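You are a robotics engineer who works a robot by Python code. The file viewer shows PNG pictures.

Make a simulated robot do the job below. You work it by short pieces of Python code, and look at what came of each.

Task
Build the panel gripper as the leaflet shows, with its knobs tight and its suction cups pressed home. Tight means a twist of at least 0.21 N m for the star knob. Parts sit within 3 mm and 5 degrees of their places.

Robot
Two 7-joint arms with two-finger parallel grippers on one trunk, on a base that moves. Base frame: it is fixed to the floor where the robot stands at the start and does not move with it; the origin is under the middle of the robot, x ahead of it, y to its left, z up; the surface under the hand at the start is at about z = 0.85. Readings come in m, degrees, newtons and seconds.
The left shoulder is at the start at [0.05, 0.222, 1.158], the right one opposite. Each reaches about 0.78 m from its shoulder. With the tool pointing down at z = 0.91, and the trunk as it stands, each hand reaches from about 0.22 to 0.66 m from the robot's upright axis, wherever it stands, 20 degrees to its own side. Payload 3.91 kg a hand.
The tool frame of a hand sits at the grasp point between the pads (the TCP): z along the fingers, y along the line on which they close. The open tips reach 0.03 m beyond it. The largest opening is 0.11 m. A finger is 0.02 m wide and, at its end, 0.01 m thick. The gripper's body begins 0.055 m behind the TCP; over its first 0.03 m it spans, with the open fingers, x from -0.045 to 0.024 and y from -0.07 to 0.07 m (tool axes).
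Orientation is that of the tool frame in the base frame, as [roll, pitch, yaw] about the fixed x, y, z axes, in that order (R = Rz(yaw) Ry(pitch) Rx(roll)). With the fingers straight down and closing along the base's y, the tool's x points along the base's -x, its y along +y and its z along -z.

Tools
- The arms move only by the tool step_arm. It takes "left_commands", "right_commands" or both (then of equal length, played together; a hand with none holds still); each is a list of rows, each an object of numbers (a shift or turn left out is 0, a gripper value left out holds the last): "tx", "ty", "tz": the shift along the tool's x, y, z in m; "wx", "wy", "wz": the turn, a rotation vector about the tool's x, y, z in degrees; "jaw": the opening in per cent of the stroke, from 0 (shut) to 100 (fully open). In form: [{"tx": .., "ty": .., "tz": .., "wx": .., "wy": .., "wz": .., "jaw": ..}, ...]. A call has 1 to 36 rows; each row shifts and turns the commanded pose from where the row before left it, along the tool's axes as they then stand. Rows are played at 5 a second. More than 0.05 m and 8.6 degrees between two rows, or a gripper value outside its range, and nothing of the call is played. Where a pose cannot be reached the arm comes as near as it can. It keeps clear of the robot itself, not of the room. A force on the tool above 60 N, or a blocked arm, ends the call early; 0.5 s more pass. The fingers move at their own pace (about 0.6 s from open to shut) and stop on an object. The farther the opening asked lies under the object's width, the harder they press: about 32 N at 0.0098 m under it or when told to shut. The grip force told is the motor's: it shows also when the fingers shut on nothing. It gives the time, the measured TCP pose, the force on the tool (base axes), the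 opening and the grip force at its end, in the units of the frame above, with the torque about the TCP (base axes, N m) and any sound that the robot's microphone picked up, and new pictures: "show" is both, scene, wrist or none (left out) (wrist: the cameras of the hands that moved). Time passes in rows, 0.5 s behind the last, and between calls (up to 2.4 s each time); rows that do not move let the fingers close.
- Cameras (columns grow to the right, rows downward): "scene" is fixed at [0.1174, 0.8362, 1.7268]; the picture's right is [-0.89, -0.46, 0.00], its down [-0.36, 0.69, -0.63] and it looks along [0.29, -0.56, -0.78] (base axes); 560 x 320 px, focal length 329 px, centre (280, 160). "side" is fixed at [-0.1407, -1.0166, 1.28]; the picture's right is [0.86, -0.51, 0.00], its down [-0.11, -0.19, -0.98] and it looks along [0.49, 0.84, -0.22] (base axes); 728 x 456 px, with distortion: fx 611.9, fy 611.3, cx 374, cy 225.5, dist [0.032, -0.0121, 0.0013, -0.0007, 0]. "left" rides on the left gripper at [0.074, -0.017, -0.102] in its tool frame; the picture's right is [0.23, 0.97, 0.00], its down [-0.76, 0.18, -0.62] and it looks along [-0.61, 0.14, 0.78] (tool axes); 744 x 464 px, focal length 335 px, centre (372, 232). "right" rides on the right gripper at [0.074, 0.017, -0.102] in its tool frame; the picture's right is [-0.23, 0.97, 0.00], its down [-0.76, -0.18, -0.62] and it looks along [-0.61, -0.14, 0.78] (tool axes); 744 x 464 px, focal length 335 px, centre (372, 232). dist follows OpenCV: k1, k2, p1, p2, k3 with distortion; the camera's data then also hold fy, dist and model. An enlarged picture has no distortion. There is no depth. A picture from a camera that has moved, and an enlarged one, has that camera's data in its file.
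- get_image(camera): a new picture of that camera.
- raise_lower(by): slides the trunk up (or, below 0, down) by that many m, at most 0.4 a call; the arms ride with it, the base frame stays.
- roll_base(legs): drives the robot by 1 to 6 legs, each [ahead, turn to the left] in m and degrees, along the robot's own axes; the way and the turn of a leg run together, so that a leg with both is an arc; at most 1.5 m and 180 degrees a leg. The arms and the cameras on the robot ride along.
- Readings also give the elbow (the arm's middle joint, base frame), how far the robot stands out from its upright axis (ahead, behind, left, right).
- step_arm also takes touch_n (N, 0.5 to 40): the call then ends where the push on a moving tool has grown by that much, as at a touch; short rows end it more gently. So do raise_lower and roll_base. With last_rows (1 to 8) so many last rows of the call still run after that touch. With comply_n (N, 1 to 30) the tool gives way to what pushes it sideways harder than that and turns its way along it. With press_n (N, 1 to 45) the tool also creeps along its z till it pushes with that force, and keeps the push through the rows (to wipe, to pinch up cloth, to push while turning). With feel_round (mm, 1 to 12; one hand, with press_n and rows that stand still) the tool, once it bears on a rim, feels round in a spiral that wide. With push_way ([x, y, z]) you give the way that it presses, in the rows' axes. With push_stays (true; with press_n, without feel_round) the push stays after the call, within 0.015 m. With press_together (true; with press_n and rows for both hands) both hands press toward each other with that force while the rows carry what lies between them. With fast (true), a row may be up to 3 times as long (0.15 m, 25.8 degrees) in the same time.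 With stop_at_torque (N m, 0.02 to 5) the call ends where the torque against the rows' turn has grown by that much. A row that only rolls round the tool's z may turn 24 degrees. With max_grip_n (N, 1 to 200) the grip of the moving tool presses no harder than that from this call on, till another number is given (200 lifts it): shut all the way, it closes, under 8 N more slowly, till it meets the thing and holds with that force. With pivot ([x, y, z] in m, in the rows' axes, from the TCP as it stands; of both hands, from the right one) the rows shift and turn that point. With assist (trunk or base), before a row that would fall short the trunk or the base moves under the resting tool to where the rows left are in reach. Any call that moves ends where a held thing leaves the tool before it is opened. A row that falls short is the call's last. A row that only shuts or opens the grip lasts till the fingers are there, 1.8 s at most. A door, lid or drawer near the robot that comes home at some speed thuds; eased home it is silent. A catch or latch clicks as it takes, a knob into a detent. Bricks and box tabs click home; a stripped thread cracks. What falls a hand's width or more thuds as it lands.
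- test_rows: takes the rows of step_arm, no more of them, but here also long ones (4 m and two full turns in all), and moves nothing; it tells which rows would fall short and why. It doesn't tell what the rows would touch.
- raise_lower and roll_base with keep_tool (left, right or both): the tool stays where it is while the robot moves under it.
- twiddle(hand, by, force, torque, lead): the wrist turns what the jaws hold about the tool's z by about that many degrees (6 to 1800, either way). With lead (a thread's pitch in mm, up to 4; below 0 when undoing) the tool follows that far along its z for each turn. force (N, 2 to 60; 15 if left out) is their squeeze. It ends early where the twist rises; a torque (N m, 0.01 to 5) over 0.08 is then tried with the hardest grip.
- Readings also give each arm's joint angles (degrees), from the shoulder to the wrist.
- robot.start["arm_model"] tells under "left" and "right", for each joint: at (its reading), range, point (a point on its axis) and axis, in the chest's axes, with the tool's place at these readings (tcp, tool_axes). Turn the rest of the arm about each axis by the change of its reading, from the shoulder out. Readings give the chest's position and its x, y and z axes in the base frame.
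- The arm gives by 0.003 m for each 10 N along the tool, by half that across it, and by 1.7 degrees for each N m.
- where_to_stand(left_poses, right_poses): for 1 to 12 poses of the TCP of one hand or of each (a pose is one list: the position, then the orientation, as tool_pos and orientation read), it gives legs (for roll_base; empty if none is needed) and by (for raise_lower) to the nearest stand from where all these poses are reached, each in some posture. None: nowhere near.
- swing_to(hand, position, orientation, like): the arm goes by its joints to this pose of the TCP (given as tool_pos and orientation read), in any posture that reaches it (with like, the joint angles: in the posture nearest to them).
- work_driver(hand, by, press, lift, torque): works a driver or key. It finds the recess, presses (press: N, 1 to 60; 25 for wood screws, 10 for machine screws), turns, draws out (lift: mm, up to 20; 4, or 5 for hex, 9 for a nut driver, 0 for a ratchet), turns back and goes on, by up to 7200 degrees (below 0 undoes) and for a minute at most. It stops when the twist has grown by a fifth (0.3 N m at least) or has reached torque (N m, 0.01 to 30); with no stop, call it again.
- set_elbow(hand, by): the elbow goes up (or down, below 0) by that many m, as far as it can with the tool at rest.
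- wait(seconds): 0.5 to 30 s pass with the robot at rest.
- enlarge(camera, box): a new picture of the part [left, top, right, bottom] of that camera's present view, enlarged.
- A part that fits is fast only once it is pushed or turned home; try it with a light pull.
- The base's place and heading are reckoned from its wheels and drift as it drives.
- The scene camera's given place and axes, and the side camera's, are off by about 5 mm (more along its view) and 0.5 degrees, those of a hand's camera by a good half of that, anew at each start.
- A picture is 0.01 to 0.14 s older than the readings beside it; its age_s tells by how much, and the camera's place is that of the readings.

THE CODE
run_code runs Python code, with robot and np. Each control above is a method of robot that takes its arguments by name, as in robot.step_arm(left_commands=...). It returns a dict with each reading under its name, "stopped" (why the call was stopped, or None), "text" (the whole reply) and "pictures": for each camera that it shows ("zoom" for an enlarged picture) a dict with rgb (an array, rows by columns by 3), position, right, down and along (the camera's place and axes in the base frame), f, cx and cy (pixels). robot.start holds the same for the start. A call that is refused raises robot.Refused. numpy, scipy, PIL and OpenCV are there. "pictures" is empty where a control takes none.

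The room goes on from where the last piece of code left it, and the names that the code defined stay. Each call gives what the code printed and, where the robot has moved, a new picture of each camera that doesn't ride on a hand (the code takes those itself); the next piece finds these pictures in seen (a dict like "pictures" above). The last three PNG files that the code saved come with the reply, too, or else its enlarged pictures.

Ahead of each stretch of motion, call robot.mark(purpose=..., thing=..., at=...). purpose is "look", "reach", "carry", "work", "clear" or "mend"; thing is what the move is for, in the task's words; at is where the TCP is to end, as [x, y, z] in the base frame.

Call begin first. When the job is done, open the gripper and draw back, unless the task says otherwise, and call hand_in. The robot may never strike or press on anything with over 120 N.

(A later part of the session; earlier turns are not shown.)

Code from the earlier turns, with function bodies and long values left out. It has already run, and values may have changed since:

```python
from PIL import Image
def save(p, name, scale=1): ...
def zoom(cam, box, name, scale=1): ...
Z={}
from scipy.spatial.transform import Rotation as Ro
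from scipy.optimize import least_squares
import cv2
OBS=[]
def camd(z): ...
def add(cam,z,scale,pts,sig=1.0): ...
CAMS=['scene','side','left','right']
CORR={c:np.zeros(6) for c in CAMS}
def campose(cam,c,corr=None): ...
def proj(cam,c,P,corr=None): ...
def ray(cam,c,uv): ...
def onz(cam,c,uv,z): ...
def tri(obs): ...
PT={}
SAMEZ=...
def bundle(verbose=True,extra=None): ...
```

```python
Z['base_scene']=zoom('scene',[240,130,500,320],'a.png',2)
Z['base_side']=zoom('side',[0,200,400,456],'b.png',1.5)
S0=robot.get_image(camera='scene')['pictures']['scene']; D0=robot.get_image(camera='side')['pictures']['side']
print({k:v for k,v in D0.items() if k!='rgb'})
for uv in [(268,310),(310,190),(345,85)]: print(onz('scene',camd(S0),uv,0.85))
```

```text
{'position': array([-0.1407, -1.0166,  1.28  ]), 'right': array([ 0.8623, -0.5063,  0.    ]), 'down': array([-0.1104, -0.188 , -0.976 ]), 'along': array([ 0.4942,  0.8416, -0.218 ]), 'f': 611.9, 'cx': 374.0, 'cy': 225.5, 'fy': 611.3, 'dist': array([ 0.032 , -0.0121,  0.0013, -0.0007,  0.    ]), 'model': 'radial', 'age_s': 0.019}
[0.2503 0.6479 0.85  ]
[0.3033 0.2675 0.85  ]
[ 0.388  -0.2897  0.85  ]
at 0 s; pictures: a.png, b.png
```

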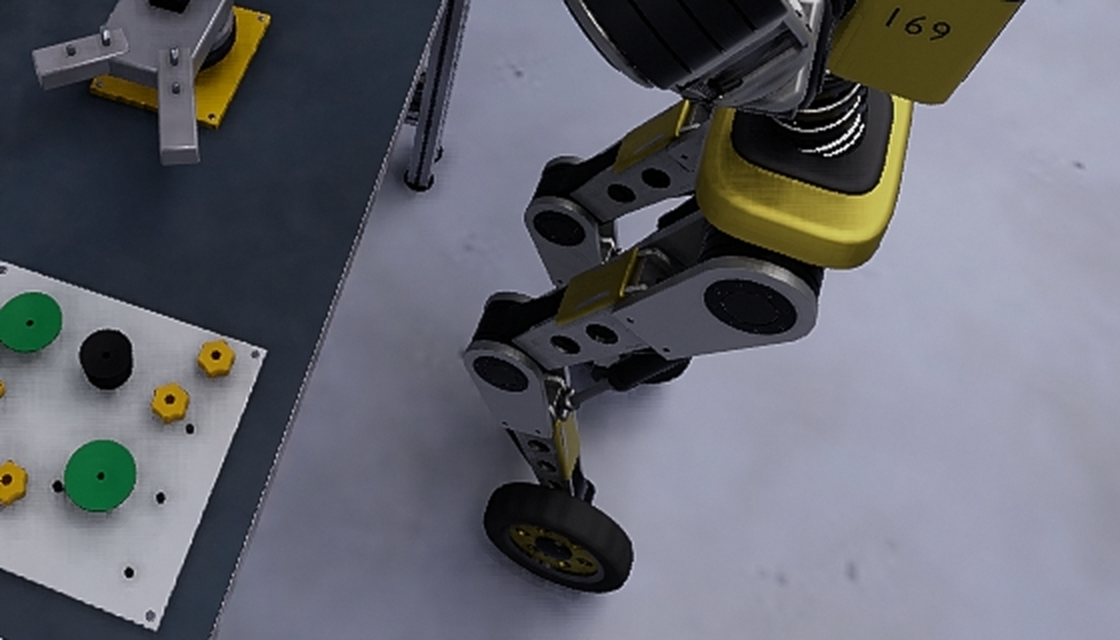

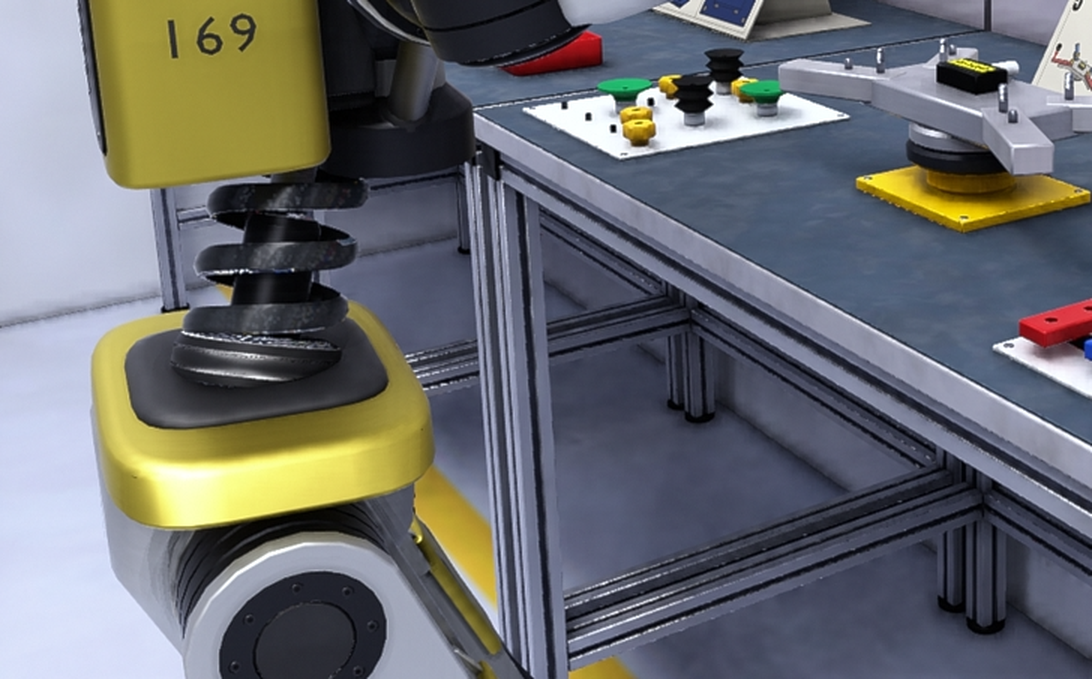

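```python
AM=robot.start['arm_model']
def Rdown(ax):  # tool down, tool +x pointing along heading ax (deg)
    a=np.radians(ax); x=np.array([np.cos(a),np.sin(a),0]); z=np.array([0,0,-1.]); return np.stack([x,np.cross(z,x),z],1)
def rpy(Rm): return Ro.from_matrix(Rm).as_euler('xyz',degrees=True)
def Rof(e): return Ro.from_euler('xyz',e,degrees=True).as_matrix()
def pose6(p,ax): return [float(v) for v in p]+[float(v) for v in rpy(Rdown(ax))]
def fk(h,q):
    m=AM[h]; Rm=np.eye(3); t=np.zeros(3); pts=[]
    for i in range(7):
        a=np.array(m['axis'][i]); a/=np.linalg.norm(a); p=np.array(m['point'][i])
        pts.append(Rm@p+t)
        Ri=Ro.from_rotvec(a*np.radians(q[i]-m['at'][i])).as_matrix()
        t=t+Rm@(p-Ri@p); Rm=Rm@Ri
    return Rm@np.array(m['tcp'])+t, Rm@np.array(m['tool_axes']).T, pts
def ik(h,p,Rm,q0,stand=(0,0,0),cz=1.157):
    Rb=Ro.from_euler('z',stand[2],degrees=True).as_matrix(); pc=Rb.T@(np.array(p)-[stand[0],stand[1],cz]); Rc=Rb.T@Rm
    rg=np.array(AM[h]['range']); q0=np.clip(q0,rg[:,0]+3.01,rg[:,1]-3.01)
    def res(q):
        a,b,_=fk(h,q); return np.concatenate([(a-pc)*1000,np.degrees(Ro.from_matrix(b@Rc.T).as_rotvec())*3,(q-q0)*0.003])
    s=least_squares(res,q0,bounds=(rg[:,0]+3,rg[:,1]-3)); return s.x,np.linalg.norm(s.fun[:6])
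def unit(v): return v/np.linalg.norm(v)
def hd(v): return np.degrees(np.arctan2(v[1],v[0]))
def armdir(a): return unit((PT[a+'n']-PT[a+'h1'])*[1,1,0])
def spdir(s): return unit((PT['p'+s]-PT['s'+s])*[1,1,0])
for a in ('r1','b1','r2','b2'): print(a,hd(armdir(a)),np.linalg.norm((PT[a+'n']-PT[a+'h1'])[:2]),np.linalg.norm((PT[a+'h2']-PT[a+'h1'])[:2]))
for s in ('NL','NR','FL','FR'): print(s,hd(spdir(s)),np.linalg.norm((PT['p'+s]-PT['s'+s])[:2]))
G=0.055
def at(p,z): return np.array([p[0],p[1],z])
Lp=[(at(PT['r1h1']+G*armdir('r1'),0.896),187),(at(PT['sNL']+G*spdir('NL'),0.982),302.5),(at(PT['b1h1']+G*armdir('b1'),0.896),187),(at(PT['sFL']+G*spdir('FL'),0.982),227),
    (at(PT['k3'],0.895),220),(at(PT['sFR'],1.0),180),(at(PT['c2'],0.9),220),(at(PT['sNR']+.16*spdir('NR'),1.01),150),(at(PT['sFR']+.11*spdir('FR'),1.0),160),(at(PT['sFL']+.11*spdir('FL'),1.0),190)]
Rp=[(at(PT['r2h1']+G*armdir('r2'),0.896),187),(at(PT['sNR']+G*spdir('NR'),0.982),72),(at(PT['b2h1']+G*armdir('b2'),0.896),187),(at(PT['sFR']+G*spdir('FR'),0.982),147)]
w=robot.where_to_stand(left_poses=[pose6(*p) for p in Lp],right_poses=[pose6(*p) for p in Rp]); print(w['text'])
for st in [(0.10,0,0),(0.13,0,0),(0.15,0,0)]:
    print(st)
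    for h,PP in (('left',Lp),('right',Rp)):
        q=np.array(AM[h]['at'])
        for p,ax in PP:
            q,e=ik(h,p,Rdown(ax),q,st); print('  ',h,p,ax,q.round(0),round(e,1))
```

```text
r1 7.051371702948694 0.1595759923940445 0.03384152903846298
b1 7.246594173943373 0.10968463652700947 0.03373265137463173
r2 7.21811553615962 0.1597138476294466 0.03381470882393927
b2 7.034081542490321 0.10959451928073746 0.033890903699706515
NL 122.46388770326763 0.03388819865608702
NR -108.30641130888768 0.033694916359240254
FL 47.28088314687892 0.03396763496738813
FR -32.903212420379845 0.03401509600515622
legs: None
by: None
(0.1, 0, 0)
   left [ 0.4641 -0.1515  0.896 ] 187 [-63. 144.  56. 129.  92. -29.  96.] 219.1
   left [0.469  0.3138 0.982 ] 302.5 [-28. 132.  12. 119. 117. -55. 158.] 0.0
   left [ 0.4807 -0.2047  0.896 ] 187 [-63. 144.  58. 128.  92. -26.  96.] 263.5
   left [0.6049 0.316  0.982 ] 227 [-62. 134.  49.  83. 112. -73.  74.] 0.0
   left [0.4366 0.6464 0.895 ] 220 [-63.  94.  44.  64. 100. -74.  17.] 0.0
   left [0.5896 0.0975 1.    ] 180 [-63. 144.  62. 101. 109. -63.  58.] 51.1
   left [0.4934 0.639  0.9   ] 220 [-63. 113.  23.  52. 127. -66.  11.] 0.0
   left [ 0.4701 -0.0631  1.01  ] 150 [-63. 144.  70. 124. 104. -50.  53.] 120.7
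   left [0.6819 0.0377 1.    ] 160 [-63. 144.  60.  97. 108. -48.  34.] 125.9
   left [0.6422 0.3564 1.    ] 190 [-63. 139.  45.  67. 119. -76.  24.] 0.0
   right [ 0.4774 -0.2605  0.896 ] 187 [  86.   64. -100.  118.  -98.   79. -132.] 0.0
   right [0.5031 0.0366 0.982 ] 72 [ 97.   8. -95.  91. -83.  86.  10.] 0.0
   right [ 0.4938 -0.3137  0.896 ] 187 [  93.   68. -108.  111.  -94.   76. -143.] 0.0
   right [0.6358 0.0676 0.982 ] 147 [ 94. -12. -97.  39. -81.  89. -97.] 0.0
(0.13, 0, 0)
   left [ 0.4641 -0.1515  0.896 ] 187 [-63. 144.  57. 132.  91. -29.  99.] 216.0
   left [0.469  0.3138 0.982 ] 302.5 [-45. 106.  43. 126.  98. -81. 168.] 0.0
   left [ 0.4807 -0.2047  0.896 ] 187 [-63. 144.  58. 131.  91. -26.  99.] 259.9
   left [0.6049 0.316  0.982 ] 227 [-58. 130.  47.  92. 110. -73.  78.] 0.0
   left [0.4366 0.6464 0.895 ] 220 [-61.  87.  49.  71.  92. -78.  18.] 0.0
   left [0.5896 0.0975 1.    ] 180 [-63. 144.  63. 105. 108. -66.  62.] 39.5
   left [0.4934 0.639  0.9   ] 220 [ 24.  70.  -9.  61.  66. -95.  15.] 0.0
   left [ 0.4701 -0.0631  1.01  ] 150 [  77.    0.  -69.   99.   79. -112.   64.] 0.0
   left [0.6819 0.0377 1.    ] 160 [  84.    6.  -70.   56.   74. -102.   28.] 0.0
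   left [0.6422 0.3564 1.    ] 190 [  78.   52.  -64.   77.   79. -104.   32.] 0.0
   right [ 0.4774 -0.2605  0.896 ] 187 [  86.   67. -101.  125. -100.   79. -129.] 0.0
   right [0.5031 0.0366 0.982 ] 72 [ 97.   9. -95.  98. -83.  85.  16.] 0.0
   right [ 0.4938 -0.3137  0.896 ] 187 [  93.   73. -108.  118.  -96.   76. -141.] 0.0
   right [0.6358 0.0676 0.982 ] 147 [ 95.  -6. -97.  54. -81.  87. -88.] 0.0
(0.15, 0, 0)
   left [ 0.4641 -0.1515  0.896 ] 187 [-63. 144.  57. 134.  90. -29. 101.] 214.7
   left [0.469  0.3138 0.982 ] 302.5 [-28. 107.  25. 130.  99. -77. 169.] 0.0
   left [ 0.4807 -0.2047  0.896 ] 187 [-63. 144.  58. 133.  91. -27. 101.] 258.2
   left [0.6049 0.316  0.982 ] 227 [-56. 127.  45.  98. 108. -73.  80.] 0.0
   left [0.4366 0.6464 0.895 ] 220 [-61.  82.  53.  74.  89. -80.  17.] 0.0
   left [0.5896 0.0975 1.    ] 180 [-63. 144.  64. 108. 108. -67.  65.] 32.5
   left [0.4934 0.639  0.9   ] 220 [ 12.  76.  -5.  66.  74. -91.  17.] 0.0
   left [ 0.4701 -0.0631  1.01  ] 150 [  77.    0.  -70.  103.   81. -112.   69.] 0.0
   left [0.6819 0.0377 1.    ] 160 [  83.    9.  -70.   64.   76. -103.   33.] 0.0
   left [0.6422 0.3564 1.    ] 190 [  77.   56.  -64.   84.   81. -104.   35.] 0.0
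   right [ 0.4774 -0.2605  0.896 ] 187 [  86.   70. -102.  129. -101.   79. -127.] 0.0
   right [0.5031 0.0366 0.982 ] 72 [ 98.   9. -95. 102. -83.  85.  20.] 0.0
   right [ 0.4938 -0.3137  0.896 ] 187 [  93.   76. -109.  123.  -98.   77. -139.] 0.0
   right [0.6358 0.0676 0.982 ] 147 [ 96.  -4. -96.  62. -82.  87. -82.] 0.0
at 0 s; pictures: scene, side
```

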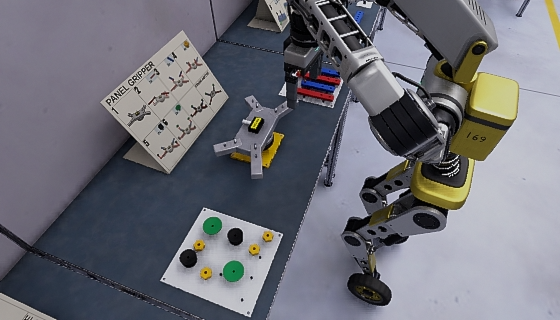

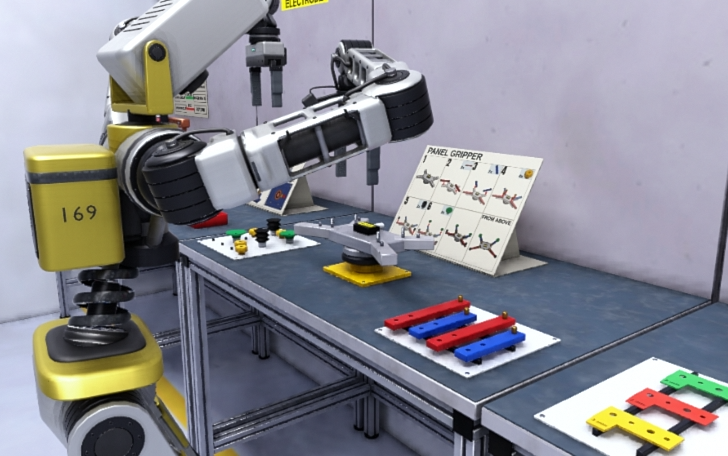

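```python
def wts(Lq=None,Rq=None):
    kw={}
    if Lq: kw['left_poses']=[pose6(*p) for p in Lq]
    if Rq: kw['right_poses']=[pose6(*p) for p in Rq]
    return robot.where_to_stand(**kw)['text'].replace('\n',' ')
for i,p in enumerate(Lp): print('L',i,p,wts([p]))
for i,p in enumerate(Rp): print('R',i,p,wts(None,[p]))
print('R all',wts(None,Rp))
print('L 4+',wts(Lp[4:]))
print('L arms',wts(Lp[:4]))
print('L arms place + R',wts([Lp[1],Lp[3]],Rp))
print('R all four',wts(None,Rp+Lp[:4]))
for st in [(0.10,0,0),(0.13,0,0),(0.15,0,0)]:
    print(st)
    for p,ax in Lp:
        q,e=ik('left',p,Rdown(ax),np.array([80,20,-70,90,80,-100,60]),st); print('  ',p,ax,q.round(0),round(e,1), fk('left',q)[2][3])
```

```text
L 0 (array([ 0.4641, -0.1515,  0.896 ]), 187) legs: [[0.15, 0.0]] by: 0.0
L 1 (array([0.469 , 0.3138, 0.982 ]), 302.5) legs: [] by: 0.0
L 2 (array([ 0.4807, -0.2047,  0.896 ]), 187) legs: [[0.0, -26.6], [0.1677, 0.0], [0.0, 26.6]] by: 0.0
L 3 (array([0.6049, 0.316 , 0.982 ]), 227) legs: [[0.15, 0.0]] by: 0.0
L 4 (array([0.4366, 0.6464, 0.895 ]), 220) legs: [[0.0, 45.0], [0.1061, 0.0], [0.0, -45.0]] by: 0.0
L 5 (array([0.5896, 0.0975, 1.    ]), 180) legs: [[0.0, -45.0], [0.1061, 0.0], [0.0, 45.0]] by: 0.0
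L 6 (array([0.4934, 0.639 , 0.9   ]), 220) legs: [[0.0, 26.6], [0.1677, 0.0], [0.0, -26.6]] by: 0.0
L 7 (array([ 0.4701, -0.0631,  1.01  ]), 150) legs: [[0.0, -15.0]] by: 0.0
L 8 (array([0.6819, 0.0377, 1.    ]), 160) legs: [[0.15, 0.0], [0.0, -15.0]] by: 0.0
L 9 (array([0.6422, 0.3564, 1.    ]), 190) legs: [[0.15, 0.0]] by: 0.0
R 0 (array([ 0.4774, -0.2605,  0.896 ]), 187) legs: [] by: 0.0
R 1 (array([0.5031, 0.0366, 0.982 ]), 72) legs: [[0.075, 0.0]] by: 0.0
R 2 (array([ 0.4938, -0.3137,  0.896 ]), 187) legs: [] by: 0.0
R 3 (array([0.6358, 0.0676, 0.982 ]), 147) legs: [[0.0, 45.0], [0.2121, 0.0], [0.0, -45.0]] by: 0.0
R all legs: [[0.0, 45.0], [0.2121, 0.0], [0.0, -45.0]] by: 0.0
L 4+ legs: [[0.15, 0.0], [0.0, -15.0]] by: 0.0
L arms legs: [[0.0, -26.6], [0.1677, 0.0], [0.0, 26.6]] by: 0.0
L arms place + R legs: [[0.0, 45.0], [0.2121, 0.0], [0.0, -45.0]] by: 0.0
R all four legs: [[0.0, 56.3], [0.2704, 0.0], [0.0, -41.3]] by: 0.0
(0.1, 0, 0)
   [ 0.4641 -0.1515  0.896 ] 187 [ 70. -14. -82.  73.  68. -96.  92.] 0.0 [ 0.3191  0.1328 -0.0925]
   [0.469  0.3138 0.982 ] 302.5 [ 73.  73. -68. 119.  89. -98. 167.] 0.0 [ 0.1529  0.5012 -0.0232]
   [ 0.4807 -0.2047  0.896 ] 187 [ 78. -20. -90.  62.  78. -84.  89.] 16.5 [ 0.3166  0.1016 -0.0581]
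   [0.6049 0.316  0.982 ] 227 [  76.   50.  -66.   83.   80. -102.   77.] 0.0 [ 0.25    0.4399 -0.04  ]
   [0.4366 0.6464 0.895 ] 220 [ 66.  87. -79.  64.  95. -78.  17.] 0.0 [ 0.0851  0.5182 -0.0114]
   [0.5896 0.0975 1.    ] 180 [  81.   24.  -71.   85.   81. -105.   59.] 0.0 [ 0.3273  0.3261 -0.0359]
   [0.4934 0.639  0.9   ] 220 [ 66.  75. -70.  52.  87. -83.  16.] 0.0 [ 0.1401  0.5047 -0.0328]
   [ 0.4701 -0.0631  1.01  ] 150 [  83.    2.  -74.   93.   83. -106.   59.] 0.0 [ 0.3465  0.2147 -0.032 ]
   [0.6819 0.0377 1.    ] 160 [ 88.  -0. -75.  40.  77. -98.  19.] 0.0 [ 0.3476  0.2023 -0.0041]
   [0.6422 0.3564 1.    ] 190 [  82.   47.  -69.   67.   79. -102.   28.] 0.0 [ 0.2673  0.4253 -0.0222]
(0.13, 0, 0)
   [ 0.4641 -0.1515  0.896 ] 187 [ 69. -13. -83.  80.  68. -97.  97.] 0.0 [ 0.3173  0.1351 -0.0999]
   [0.469  0.3138 0.982 ] 302.5 [ 120.   77. -119.  126.   95.  -86.  169.] 0.0 [0.1268 0.5086 0.0327]
   [ 0.4807 -0.2047  0.896 ] 187 [ 77. -20. -90.  67.  76. -86.  94.] 13.3 [ 0.3154  0.1016 -0.0632]
   [0.6049 0.316  0.982 ] 227 [  75.   56.  -66.   92.   82. -102.   81.] 0.0 [ 0.2293  0.4572 -0.0401]
   [0.4366 0.6464 0.895 ] 220 [ 69.  93. -85.  71.  96. -75.  17.] 0.0 [ 0.0568  0.5204 -0.0006]
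   [0.5896 0.0975 1.    ] 180 [  80.   27.  -70.   94.   82. -105.   64.] 0.0 [ 0.3211  0.3398 -0.0406]
   [0.4934 0.639  0.9   ] 220 [ 66.  82. -75.  61.  92. -81.  18.] 0.0 [ 0.1073  0.5143 -0.0201]
   [ 0.4701 -0.0631  1.01  ] 150 [  82.    2.  -75.   99.   85. -106.   65.] 0.0 [ 0.3462  0.2148 -0.0348]
   [0.6819 0.0377 1.    ] 160 [  86.    6.  -74.   56.   78. -100.   28.] 0.0 [ 0.3476  0.236  -0.0148]
   [0.6422 0.3564 1.    ] 190 [  80.   52.  -68.   77.   81. -103.   33.] 0.0 [ 0.2446  0.4468 -0.0266]
(0.15, 0, 0)
   [ 0.4641 -0.1515  0.896 ] 187 [ 68. -13. -84.  84.  67. -98. 101.] 0.0 [ 0.3154  0.1351 -0.1046]
   [0.469  0.3138 0.982 ] 302.5 [ 143.   77. -144.  130.   97.  -82.  169.] 1.3 [0.1097 0.5098 0.0522]
   [ 0.4807 -0.2047  0.896 ] 187 [ 76. -20. -90.  71.  76. -87.  98.] 12.2 [ 0.3144  0.1016 -0.0672]
   [0.6049 0.316  0.982 ] 227 [  74.   59.  -66.   98.   83. -101.   83.] 0.0 [ 0.2152  0.4676 -0.0386]
   [0.4366 0.6464 0.895 ] 220 [ 71.  96. -88.  74.  97. -74.  17.] 0.0 [0.0385 0.5203 0.0048]
   [0.5896 0.0975 1.    ] 180 [  79.   28.  -70.   99.   83. -106.   68.] 0.0 [ 0.3172  0.3476 -0.0432]
   [0.4934 0.639  0.9   ] 220 [ 67.  86. -79.  66.  94. -79.  19.] 0.0 [ 0.0872  0.518  -0.0116]
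   [ 0.4701 -0.0631  1.01  ] 150 [  82.    2.  -75.  103.   85. -106.   69.] 0.0 [ 0.346   0.2133 -0.0362]
   [0.6819 0.0377 1.    ] 160 [  85.    9.  -74.   64.   79. -101.   33.] 0.0 [ 0.3461  0.2522 -0.0203]
   [0.6422 0.3564 1.    ] 190 [  79.   56.  -67.   84.   82. -103.   35.] 0.0 [ 0.2293  0.459  -0.0279]
at 0 s; pictures: scene, side
```

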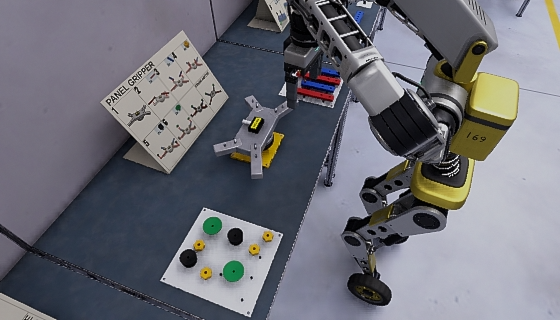

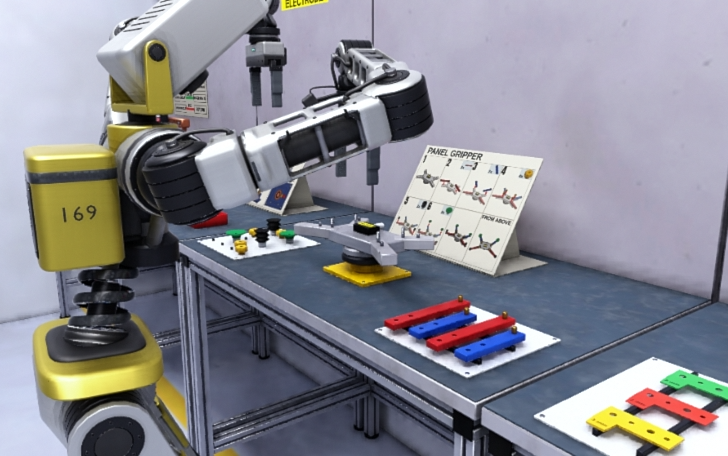

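```python
def shoulder(h,st):
    a=np.radians(st[2]); s=1 if h=='left' else -1
    return np.array([st[0]+.05*np.cos(a)-s*.222*np.sin(a), st[1]+.05*np.sin(a)+s*.222*np.cos(a)])
def margin(h,p,st,cz=1.157):
    sh=shoulder(h,st); a=np.radians(st[2]); d=p[:2]-sh; s=1 if h=='left' else -1
    x=d@[np.cos(a),np.sin(a)]; y=s*(d@[-np.sin(a),np.cos(a)]); z=p[2]+0.19-cz
    r=np.sqrt(x*x+y*y+z*z); m=min(0.58-r, r-0.19)
    # adduction limit
    if y<0:
        ey=-0.298*np.sin(np.radians(23)); er=0.298*np.cos(np.radians(23))
        m=min(m,0.289-np.hypot(y-ey,np.hypot(x,z)-er)) if y<ey-0.1 else m
    return m
K=[at(PT[k],0.895) for k in ('k1','k2','k3','k4','c1','c2','g1','g2')]+[at(PT['s'+s],1.0) for s in('NL','NR','FL','FR')]+[Lp[7][0],Lp[8][0],Lp[9][0],at(PT['sNL']+.16*spdir('NL'),1.01)]
def edge_clear(st):  # distance of robot axis to bench edge
    n=np.array([np.cos(np.radians(7)),np.sin(np.radians(7))]); return (np.array([0.3033,0.2675])-np.array(st[:2]))@n
best={'A':[],'B':[],'K':[],'RA':[]}
for x in np.arange(0.05,0.2,0.01):
  for y in np.arange(-0.1,0.25,0.02):
    for t in range(-24,26,2):
        st=(x,y,t)
        if edge_clear(st)<0.185: continue
        mk=min(margin('left',p,st) for p in K); mr=min(margin('right',p[0],st) for p in Rp)
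        ma=min(margin('right',p[0],st) for p in Lp[:4]); mb=min(margin('left',p[0],st) for p in Lp[:4])
        best['A'].append((min(mk,mr,ma),st)); best['B'].append((min(mk,mr,mb),st)); best['K'].append((mk,st)); best['RA'].append((min(mr,ma),st))
for k,v in best.items():
    v.sort(key=lambda a:-a[0]); print(k,[(round(a,3),np.round(b,2).tolist()) for a,b in v[:5]])
def rows_between(p0,R0,p1,R1):
    d=R0.T@(np.array(p1)-p0); w=np.degrees(Ro.from_matrix(R0.T@R1).as_rotvec())
    return dict(tx=float(d[0]),ty=float(d[1]),tz=float(d[2]),wx=float(w[0]),wy=float(w[1]),wz=float(w[2]))
def test_rel(h,seq,st):
    Rb=Ro.from_euler('z',st[2],degrees=True).as_matrix()
    p0=np.array(robot.start['right_tool_pos']); R0=Rof(robot.start['right_orientation']); rows=[]
    for p,ax in seq:
        pc=Rb.T@(np.array(p)-[st[0],st[1],0]); ax=ax-st[2]
        if h=='left': pc[1]*=-1; ax=-ax
        rows.append(rows_between(p0,R0,pc,Rdown(ax))); p0=pc;R0=Rdown(ax)
    return robot.test_rows(right_commands=rows)['text']
for st in [(0.15,0,-6),(0.15,0,0)]:
    print(st); print(test_rel('right',Rp,st)); print(test_rel('left',Lp[:4],st)); print(test_rel('left',Lp[4:],st))
```

```text
A [(np.float64(-0.028), [0.13, 0.12, 4.0]), (np.float64(-0.029), [0.13, 0.16, -2.0]), (np.float64(-0.029), [0.14, 0.06, 12.0]), (np.float64(-0.03), [0.13, 0.14, 0.0]), (np.float64(-0.031), [0.12, 0.16, -2.0])]
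B [(np.float64(0.018), [0.15, -0.04, 0.0]), (np.float64(0.015), [0.14, -0.04, 0.0]), (np.float64(0.015), [0.15, -0.02, -4.0]), (np.float64(0.013), [0.15, -0.06, 2.0]), (np.float64(0.012), [0.14, 0.0, -6.0])]
K [(np.float64(0.075), [0.12, 0.02, -12.0]), (np.float64(0.075), [0.12, 0.02, -14.0]), (np.float64(0.074), [0.08, 0.04, -24.0]), (np.float64(0.074), [0.09, 0.04, -22.0]), (np.float64(0.074), [0.11, 0.02, -20.0])]
RA [(np.float64(0.104), [0.07, 0.24, 24.0]), (np.float64(0.104), [0.08, 0.24, 22.0]), (np.float64(0.101), [0.09, 0.24, 20.0]), (np.float64(0.098), [0.08, 0.24, 24.0]), (np.float64(0.098), [0.12, 0.24, 12.0])]
(0.15, 0, -6)
every row is in reach
every row is in reach
every row is in reach
(0.15, 0, 0)
every row is in reach
every row is in reach
every row is in reach
at 0 s; pictures: scene, side
```

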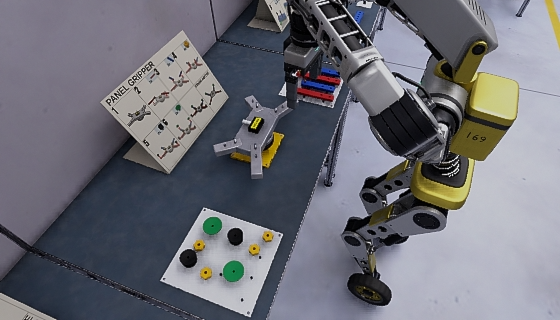

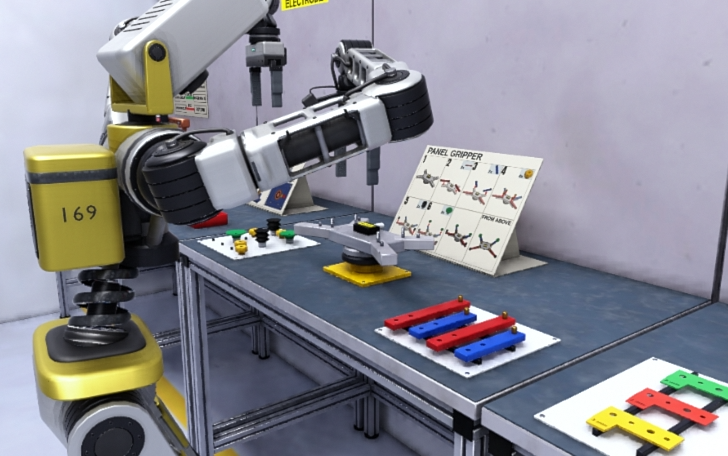

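```python
ST={}
def upd(r):
    for k,v in r.items():
        if k not in('pictures','text'): ST[k]=v
    return r
upd(robot.start)
def cur(h): return np.array(ST[h+'_tool_pos'],float), Rof(ST[h+'_orientation'])
def show(r,hs=('left','right')):
    print('t',r.get('clock'),'stopped:',r.get('stopped'))
    for h in hs:
        if h+'_tool_pos' in r: print(' ',h,r[h+'_tool_pos'],r[h+'_orientation'],'F',r[h+'_wrist_force'],'T',r[h+'_torque'],'w',r[h+'_grip_width'],r[h+'_grip_force'],'q',r[h+'_joint angles'])
robot.mark(purpose='reach',thing='red arms of the panel gripper',at=[0.52,0.236,1.267])
r=upd(robot.roll_base(legs=[[0.15,-5]])); print(r['text'])
```

```text
clock: 1.7
left_tool_pos: [0.5201, 0.2357, 1.2661]
left_orientation: [179.9, 0.0, 175.1]
left_wrist_force: [-0.2, 0.3, -1.0]
left_torque: [0.0, 0.04, -0.03]
left_grip_width: 0.1101
left_grip_force: 0.0
left_joint angles: [-14.1, 134.9, 45.5, 95.0, 137.3, -105.0, 35.7]
left_elbow: [0.3009, 0.4052, 1.368]
right_tool_pos: [0.5478, -0.0708, 1.14]
right_orientation: [180.0, 0.0, 175.0]
right_wrist_force: [0.2, 0.0, 0.6]
right_torque: [0.0, 0.01, 0.0]
right_grip_width: 0.1099
right_grip_force: 0.0
right_joint angles: [108.7, 18.3, -80.8, 91.9, -71.3, 103.9, -102.6]
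right_elbow: [0.4476, -0.3278, 1.2525]
trunk travel left (down, up): [-0.4, 0.082]
robot x, y, heading: [0.1476, -0.0069, -5.0]
stands out: [0.448, 0.293, 0.498, 0.358]
chest position: [0.1491, -0.0073, 1.1583]
chest axes: [[0.9964, -0.0849, -0.0004], [0.0849, 0.9964, 0.0], [0.0004, -0.0001, 1.0]]
at 2 s; pictures: scene, side
```

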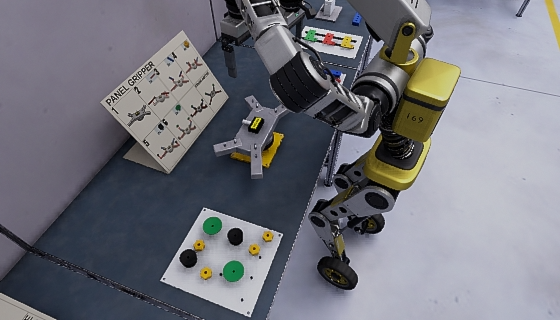

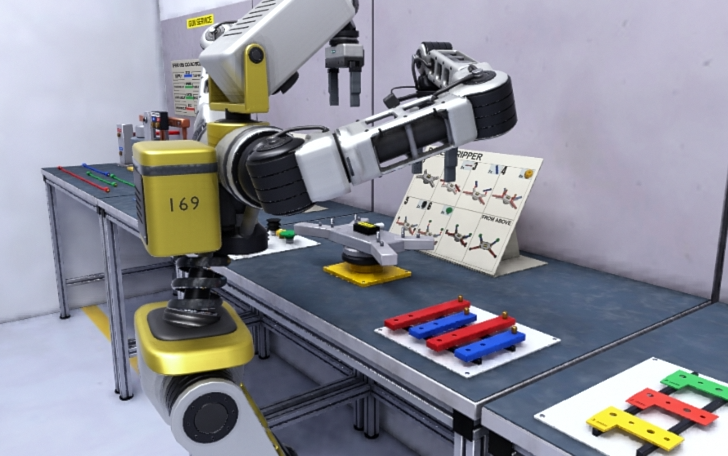

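```python
from scipy import ndimage as ndi
from PIL import ImageDraw
SIZE={'left':(744,464),'right':(744,464),'scene':(560,320),'side':(728,456)}
def full(cam,name=None,names=None,scale=1.5):
    p=robot.get_image(camera=cam)['pictures'][cam]
    if name:
        im=Image.fromarray(p['rgb']).resize((int(SIZE[cam][0]*scale),int(SIZE[cam][1]*scale)),Image.LANCZOS); d=ImageDraw.Draw(im)
        for n in (names or []):
            u,v=(proj(cam,camd(p),PT[n])+.5)*scale; d.ellipse([u-1.5,v-1.5,u+1.5,v+1.5],fill=(0,255,255)); d.text((u+4,v+2),n,fill=(0,255,255))
        im.save(name)
    return p
def zoom_at(cam,c,P,mag=6):
    W,H=SIZE[cam]; u,v=proj(cam,c,P); w,h=W/mag,H/mag
    if not(0<u<W and 0<v<H): return None
    l=min(max(u-w/2,0),W-w); t=min(max(v-h/2,0),H-h)
    return robot.enlarge(camera=cam,box=[int(round(l)),int(round(t)),int(round(l+w)),int(round(t+h))])['pictures']['zoom']
def rect(cam,z,P,half=0.008,res=0.0001):
    n=int(round(half/res)); g=np.arange(-n,n+1)*res
    X,Y=np.meshgrid(P[0]-g,P[1]-g,indexing='ij')  # up = +x, left = +y
    uv=proj(cam,camd(z),np.stack([X,Y,np.full_like(X,P[2])],-1)).astype(np.float32)
    return cv2.remap(z['rgb'],uv[...,0],uv[...,1],cv2.INTER_CUBIC)
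def circfit(im,rr,search=35,sm=1.5):
    f=im.astype(np.float32); f=np.sqrt(f+8)*16; gy=np.stack([ndi.gaussian_filter(f[...,k],sm,order=(1,0)) for k in range(3)],-1); gx=np.stack([ndi.gaussian_filter(f[...,k],sm,order=(0,1)) for k in range(3)],-1)
    n=im.shape[0]//2; th=np.linspace(0,2*np.pi,64,endpoint=False); cs,sn=np.cos(th),np.sin(th)
    def score(cx,cy,r):
        x=(cx[...,None]+r*cs).astype(np.float32); y=(cy[...,None]+r*sn).astype(np.float32); sh=x.shape
        a=cv2.remap(gx,x.reshape(-1,64),y.reshape(-1,64),cv2.INTER_LINEAR); b=cv2.remap(gy,x.reshape(-1,64),y.reshape(-1,64),cv2.INTER_LINEAR)
        g=np.linalg.norm(a*cs[None,:,None]+b*sn[None,:,None],axis=-1); return np.sqrt(g).mean(-1).reshape(sh[:-1])
    g=np.arange(-search,search+1,1.0); CX,CY=np.meshgrid(n+g,n+g); best=(-1,)
    for r in np.arange(rr[0],rr[1]+.1,1.0):
        s=score(CX,CY,r); i=np.unravel_index(s.argmax(),s.shape)
        if s[i]>best[0]: best=(s[i],CX[i],CY[i],r)
    g=np.arange(-1.5,1.6,.25); CX,CY=np.meshgrid(best[1]+g,best[2]+g); b0=best
    for r in np.arange(b0[3]-1,b0[3]+1.1,.25):
        s=score(CX,CY,r); i=np.unravel_index(s.argmax(),s.shape)
        if s[i]>best[0]: best=(s[i],CX[i],CY[i],r)
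    return best
def radii(n):
    if n[0] in 'sp' and n[1] in 'NF': return (20,36)
    if n[0] in 'yak' and n[1] in 'NF': return (30,46)
    if n[2:3]=='h': return (40,52)
    if n[2:3]=='n': return (22,40)
    if n[0]=='k': return (34,46)
    return (14,26)
LAST={}
def look(cam,names,fn='m.png',pts=None,search=35,half=0.009,cols=6):
    c=camd(robot.get_image(camera=cam)['pictures'][cam]); tiles=[]; out={}
    for n in names:
        P=(pts or PT)[n]; z=zoom_at(cam,c,P)
        if z is None: continue
        im=rect(cam,z,P,half); s,cx,cy,r=circfit(im,radii(n),search); m=im.shape[0]//2
        Q=P+np.array([-(cy-m),-(cx-m),0])*1e-4
        out[n]=dict(cam=cam,c=camd(z),P=P.copy(),Q=Q,r=r,s=s,z=z)
        t=Image.fromarray(im); d=ImageDraw.Draw(t)
        for a in range(0,360,15): d.point((cx+r*np.cos(np.radians(a)),cy+r*np.sin(np.radians(a))),fill=(0,255,0))
        d.line([m-3,m,m+3,m],fill=(0,255,255)); d.line([m,m-3,m,m+3],fill=(0,255,255)); d.ellipse([cx-1,cy-1,cx+1,cy+1],fill=(0,255,0)); d.text((2,2),n,fill=(255,255,0)); tiles.append(t)
        print(n,'d',((Q-P)[:2]*1000).round(2),'r',round(r/10,2),'s',round(float(s),2))
    if tiles:
        w=tiles[0].width; M=Image.new('RGB',(w*min(cols,len(tiles)),w*((len(tiles)+cols-1)//cols)))
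        for i,t in enumerate(tiles): M.paste(t,((i%cols)*w,(i//cols)*w))
        M.save(fn)
    LAST[cam]=out; return out
pl=full('left','a.png',list(PT)); pr=full('right','b.png',list(PT))
```

```text
at 2 s; pictures: a.png, b.png
```

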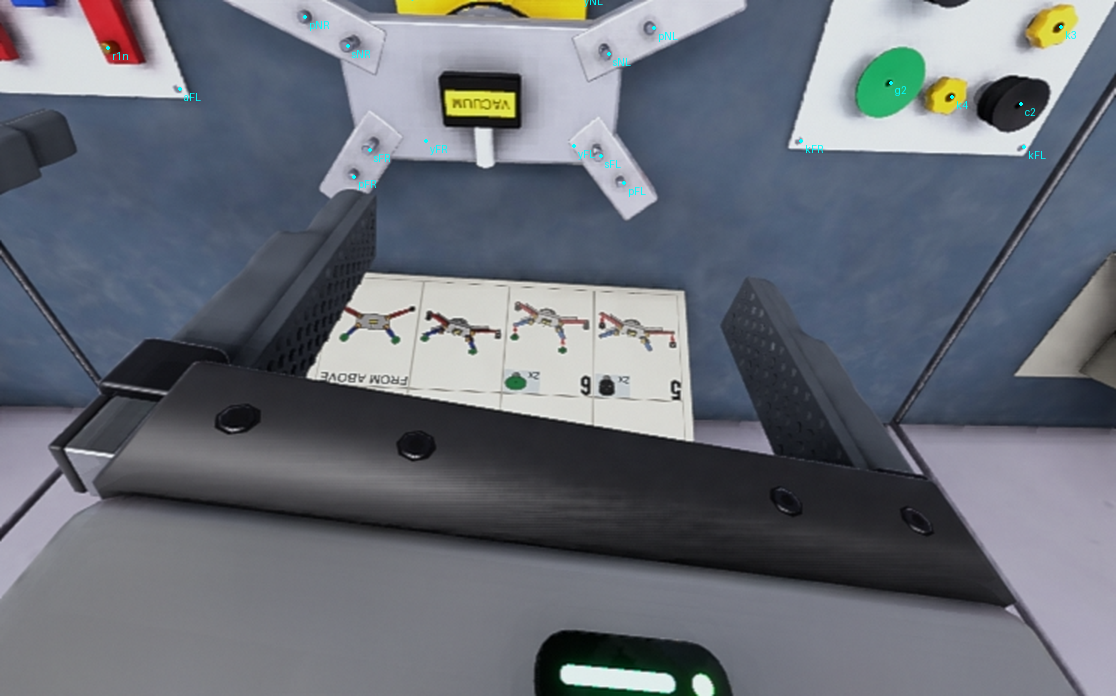

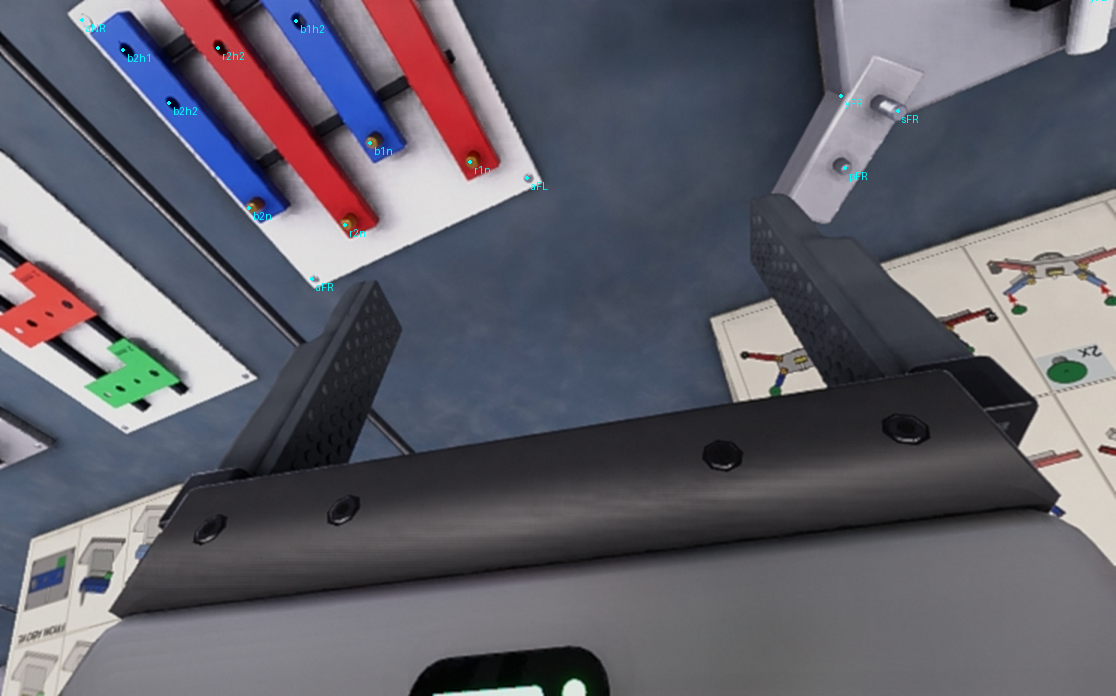

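```python
o=look('left',['sNL','pNL','sFL','pFL','sNR','pNR','sFR','pFR','r1n','aFL','kFR','kFL','g2','k4','k3','c2'],'a.png')
o=look('right',['b2h1','b2h2','r2h2','b1h2','aNR','aFR','aFL','b2n','r2n','b1n','r1n','sFR','pFR'],'b.png')
zl=zoom('left',[215,180,470,290],'c.png',1.5)
```

```text
sNL d [ 1.35 -1.45] r 2.98 s 3.49
pNL d [ 1.3 -1.2] r 2.6 s 2.67
sFL d [ 1.87 -1.22] r 3.0 s 4.14
pFL d [ 1.87 -1.38] r 2.62 s 3.15
sNR d [ 1.33 -2.13] r 3.2 s 2.98
pNR d [ 1.   -2.35] r 2.72 s 2.9
sFR d [ 1.48 -2.13] r 2.98 s 3.25
pFR d [ 1.18 -2.17] r 2.62 s 2.98
r1n d [ 0.87 -1.93] r 3.8 s 3.74
aFL d [ 0.65 -1.65] r 3.82 s 5.17
kFR d [ 1.2  -1.45] r 3.8 s 5.18
kFL d [ 1.25 -1.13] r 3.85 s 5.33
g2 d [ 1.05 -1.1 ] r 2.7 s 4.1
k4 d [ 1.28 -0.7 ] r 4.3 s 5.31
k3 d [ 1.05 -0.72] r 4.3 s 5.55
c2 d [ 1.65 -1.15] r 2.7 s 2.27
b2h1 d [1.45 2.15] r 4.32 s 5.23
b2h2 d [1.38 2.33] r 4.22 s 5.14
r2h2 d [1.45 1.85] r 4.28 s 4.54
b1h2 d [1.43 1.82] r 4.28 s 4.34
aNR d [1.52 2.45] r 3.88 s 4.49
aFR d [1.18 2.62] r 3.8 s 5.23
aFL d [1.05 1.55] r 3.82 s 5.36
b2n d [1.23 2.05] r 3.7 s 4.03
r2n d [1.03 1.35] r 3.72 s 3.64
b1n d [1.25 1.43] r 3.7 s 4.0
r1n d [1.33 1.27] r 3.72 s 3.71
sFR d [1.85 1.35] r 2.98 s 3.79
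pFR d [-3.1  -3.02] r 3.7 s 2.71
at 2 s; pictures: a.png, b.png, c.png
```

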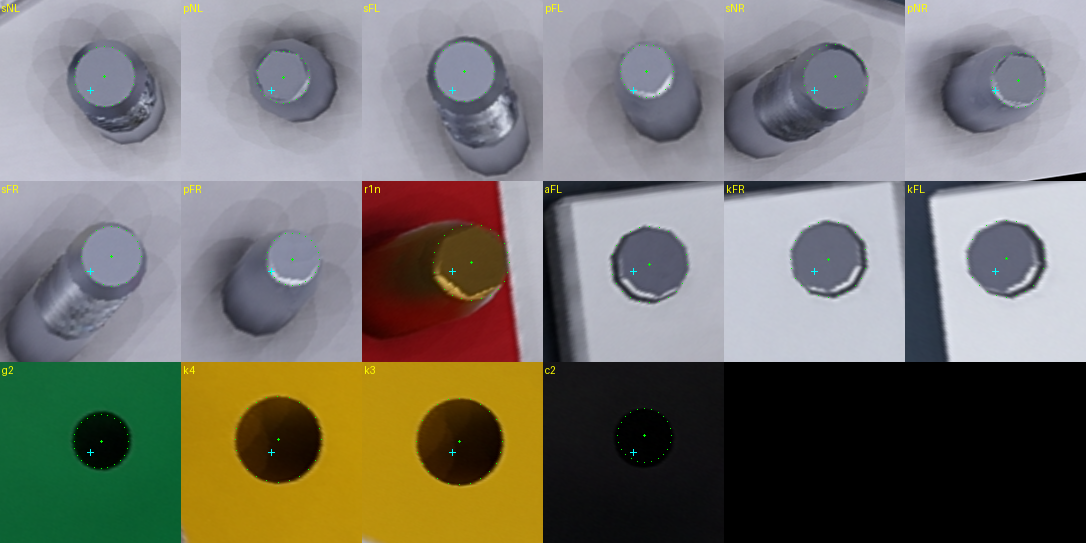

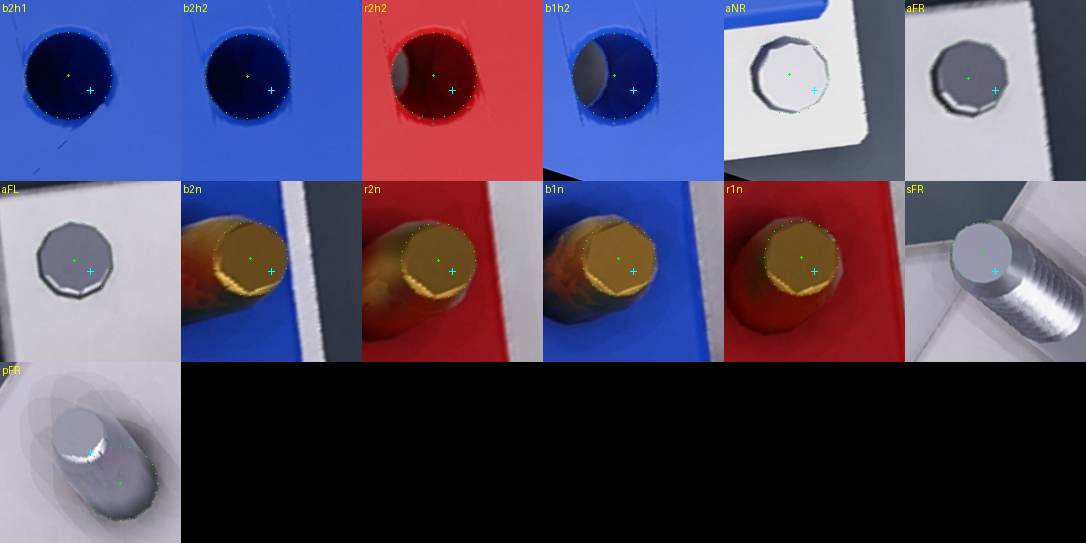

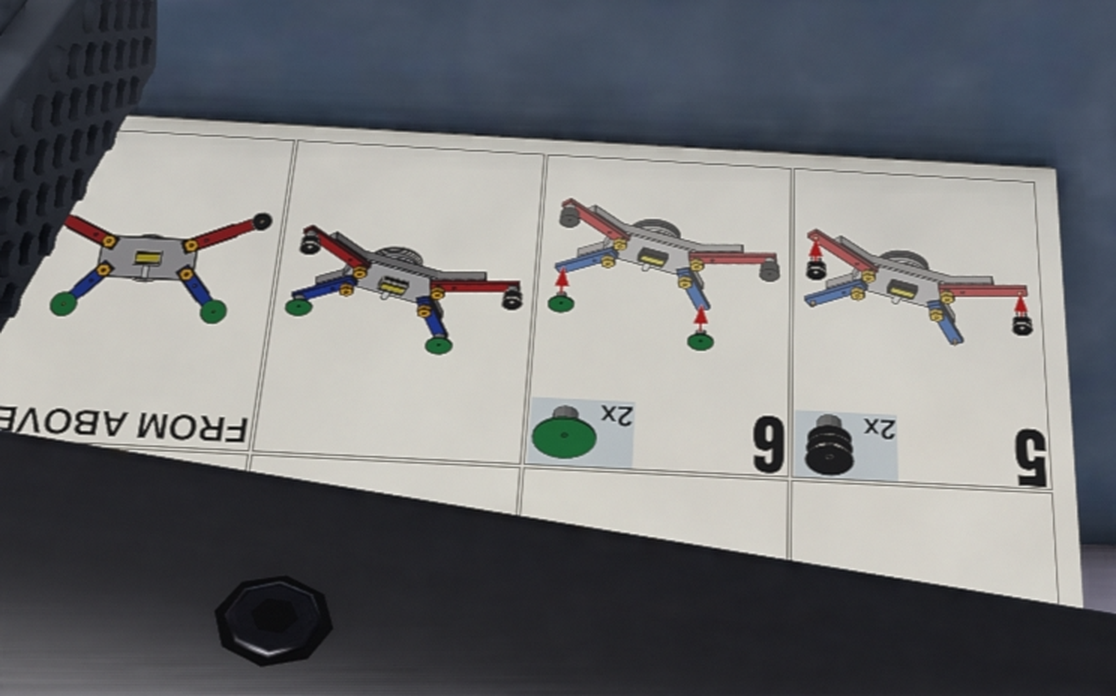

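```python
OBS=[o+((o[0],0.0),) if len(o)==5 else o for o in OBS]
VIEW={}
def accept(cam,skip=(),only=None,sig_mm=0.12,rename=None):
    for n,o in LAST[cam].items():
        if n in skip or (only and n not in only): continue
        uv=proj(cam,o['c'],o['Q']); dist=np.linalg.norm(o['Q']-o['c']['position'])
        s=np.hypot(sig_mm*1e-3*o['c']['f']/dist*(1.5 if n[2:3]=='n' or n[0]=='p' else 1),0.4)
        OBS.append((cam,o['c'],(rename or {}).get(n,n),tuple(uv),s,(cam,ST['clock'] if cam in('left','right') else 0.0)))
FIXZ={}
def bundle(verbose=True,extra=None):
    inz={n for g in SAMEZ for n in g}
    names=[n for n in sorted({o[2] for o in OBS}) if len({o[5] for o in OBS if o[2]==n})>=2 or n in inz]
    idx={n:i for i,n in enumerate(names)}; ob=[o for o in OBS if o[2] in idx]
    views=sorted({o[5] for o in ob}); vi=np.array([views.index(o[5]) for o in ob]); nv=len(views)
    vs=np.array([[1e-6]*6 if v[0] in('scene','side') else ([.003,.003,.0006,.0012,.0012,.005] if v[1]==0 else [.0005]*3+[.0012]*3) for v in views])
    pos=np.array([o[1]['position'] for o in ob]); RM=np.array([campose(o[0],o[1],np.zeros(6))[1] for o in ob])
    ci=np.array([CAMS.index(o[0]) for o in ob]); pi=np.array([idx[o[2]] for o in ob])
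    f=np.array([o[1]['f'] for o in ob]); cc=np.array([[o[1]['cx'],o[1]['cy']] for o in ob]); uv=np.array([o[3] for o in ob]); sg=np.array([o[4] for o in ob])
    prior=np.array([[.005,.005,.008]+[np.radians(.5)]*3]*2+[[.002,.002,.004]+[np.radians(.3)]*3]*2)
    piv=pos+RM[:,:,2]*0.125
    def sp(x): return x[:24].reshape(4,6),x[24:24+6*nv].reshape(nv,6)*vs,x[24+6*nv:].reshape(-1,3)
    def rp(x):
        K,V,P=sp(x); Pw=P[pi]-V[vi,:3]-np.cross(V[vi,3:],P[pi]-piv)
        q=np.einsum('ni,nij->nj',Pw-pos,RM)-K[ci,:3]
        q=np.einsum('ni,nij->nj',q,Ro.from_rotvec(K[:,3:]).as_matrix()[ci])
        return f[:,None]*q[:,:2]/q[:,2:]+cc-uv
    GZ=[[idx[n] for n in g if n in idx] for g in SAMEZ]
    def res(x):
        K,V,P=sp(x); e=(rp(x)/sg[:,None]).ravel(); e=np.sign(e)*np.sqrt(8*(np.sqrt(1+e*e/4)-1)+1e-18)
        r=[e,(K/prior).ravel(),(V/vs).ravel()]
        for g in GZ:
            if g: r.append((P[g,2]-P[g,2].mean())/0.00015)
        r.append(np.array([(P[idx[n],2]-z)/s for n,(z,s) in FIXZ.items() if n in idx]))
        if extra: r.append(np.array(extra({n:P[i] for n,i in idx.items()},K)))
        return np.concatenate(r)
    x0=np.concatenate([np.concatenate([CORR[c] for c in CAMS]),np.concatenate([VIEW.get(v,np.zeros(6))/s for v,s in zip(views,vs)]),np.ravel([PT[n] for n in names])])
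    xs=np.concatenate([np.full(24,.001),np.ones(6*nv),np.full(3*len(names),.001)])
    s=least_squares(res,x0,x_scale=xs,max_nfev=25)
    K,V,P=sp(s.x); cov=np.linalg.inv((s.jac*xs).T@(s.jac*xs)); sd=np.sqrt(np.diag(cov))*xs
    for i,c in enumerate(CAMS): CORR[c]=K[i].copy()
    for i,v in enumerate(views): VIEW[v]=V[i].copy()
    for n,i in idx.items(): PT[n]=P[i].copy()
    e=rp(s.x); print('rms/sig',np.sqrt(((e/sg[:,None])**2).mean()).round(2))
    for i,c in enumerate(CAMS[2:],2): print(c,(CORR[c][:3]*1000).round(2),np.degrees(CORR[c][3:]).round(2),'sd',(sd[6*i:6*i+3]*1000).round(1))
    for v in views[-60:]:
        if v[0] in('left','right') and (verbose is True or v[1]==ST['clock']): print(' view',v,(VIEW[v][:3]*1000).round(2),np.degrees(VIEW[v][3:]).round(2))
    for o,ee in zip(ob,e):
        if np.abs(ee).max()>3*o[4]: print('big',o[5],o[2],(ee/o[4]).round(1))
    sdp=sd[24+6*nv:].reshape(-1,3)
    if verbose:
        for n,i in idx.items():
            if verbose is True or n in verbose: print(n,P[i],(sdp[i]*1000).round(1))
accept('left',skip=['sNR','r1n']); accept('right',skip=['pFR'])
bundle()
```

```text
rms/sig 0.3
left [-0.21  0.11 -1.06] [-0.37  0.06 -0.29] sd [1.6 1.5 2.4]
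right [-0.04 -0.39 -1.3 ] [-0.   -0.06  0.  ] sd [1.6 1.4 2.4]
 view ('left', 0.0) [ 1.25 -1.46  0.18] [-0.   -0.01  0.02]
 view ('left', 1.7) [-0.03  0.03 -0.11] [-0.   -0.02  0.01]
 view ('right', 0.0) [ 1.04  1.26 -0.25] [ 0.04 -0.01 -0.04]
 view ('right', 1.7) [-0.06 -0.03  0.17] [-0.04  0.01  0.  ]
aFL [ 0.6033 -0.1117  0.8535] [2.3 1.8 2.9]
aFR [ 0.6291 -0.3238  0.8535] [2.4 2.5 2.9]
aNL [ 0.3915 -0.1376  0.8535] [2.  1.8 2.9]
aNR [ 0.4171 -0.3498  0.8535] [2.2 2.5 2.9]
b1h1 [ 0.4278 -0.2128  0.8753] [2.1 2.  2.8]
b1h2 [ 0.4613 -0.2085  0.8753] [2.1 2.  2.8]
b1n [ 0.5366 -0.1991  0.8872] [2.1 2.  2.8]
b2h1 [ 0.4409 -0.3217  0.8753] [2.2 2.4 2.8]
b2h2 [ 0.4746 -0.3176  0.8753] [2.2 2.4 2.8]
b2n [ 0.5498 -0.3082  0.8872] [2.2 2.4 2.8]
c1 [0.4182 0.5283 0.8953] [2.3 2.5 2.8]
c2 [0.4958 0.6383 0.8953] [2.5 2.9 2.8]
g1 [0.3737 0.611  0.8794] [2.4 2.8 2.8]
g2 [0.4976 0.5267 0.8794] [2.4 2.4 2.8]
k1 [0.3439 0.4791 0.8753] [2.3 2.3 2.8]
k2 [0.3586 0.5307 0.8753] [2.3 2.5 2.8]
k3 [0.4386 0.6459 0.8753] [2.5 2.9 2.8]
k4 [0.5009 0.5902 0.8753] [2.5 2.7 2.8]
kFL [0.5348 0.7055 0.8535] [2.7 3.2 2.9]
kFR [0.5616 0.4833 0.8535] [2.5 2.3 2.9]
kNL [0.2925 0.6761 0.8535] [2.6 3.  2.9]
kNR [0.3197 0.454  0.8535] [2.3 2.2 2.9]
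pFL [0.593  0.2999 0.9583] [2.2 1.8 2.6]
pFR [0.6199 0.0776 0.9583] [2.2 1.6 2.6]
pNL [0.4822 0.2955 0.9583] [2.1 1.7 2.6]
pNR [0.5114 0.0554 0.9583] [2.  1.5 2.6]
r1h1 [ 0.4112 -0.1593  0.8753] [2.  1.9 2.8]
r1h2 [ 0.4448 -0.1554  0.8753] [2.1 1.9 2.8]
r1n [ 0.5696 -0.14    0.8872] [2.2 1.8 2.8]
r2h1 [ 0.4244 -0.2686  0.8753] [2.1 2.2 2.8]
r2h2 [ 0.458  -0.2642  0.8753] [2.1 2.2 2.8]
r2n [ 0.5828 -0.2489  0.8872] [2.2 2.2 2.8]
sFL [0.5699 0.2751 0.9715] [2.2 1.7 2.6]
sFR [0.5915 0.0962 0.9716] [2.1 1.6 2.6]
sNL [0.5004 0.2667 0.9715] [2.1 1.7 2.6]
sNR [0.5222 0.0878 0.9716] [2.1 1.6 2.6]
yFL [0.5987 0.2606 0.8596] [2.7 2.2 2.9]
yFR [0.6155 0.117  0.8596] [2.5 2.3 2.9]
yNL [0.4757 0.2454 0.8596] [2.1 1.7 2.9]
yNR [0.4932 0.1027 0.8596] [2.1 1.6 2.9]
at 2 s; pictures: none, as the robot has not moved
```

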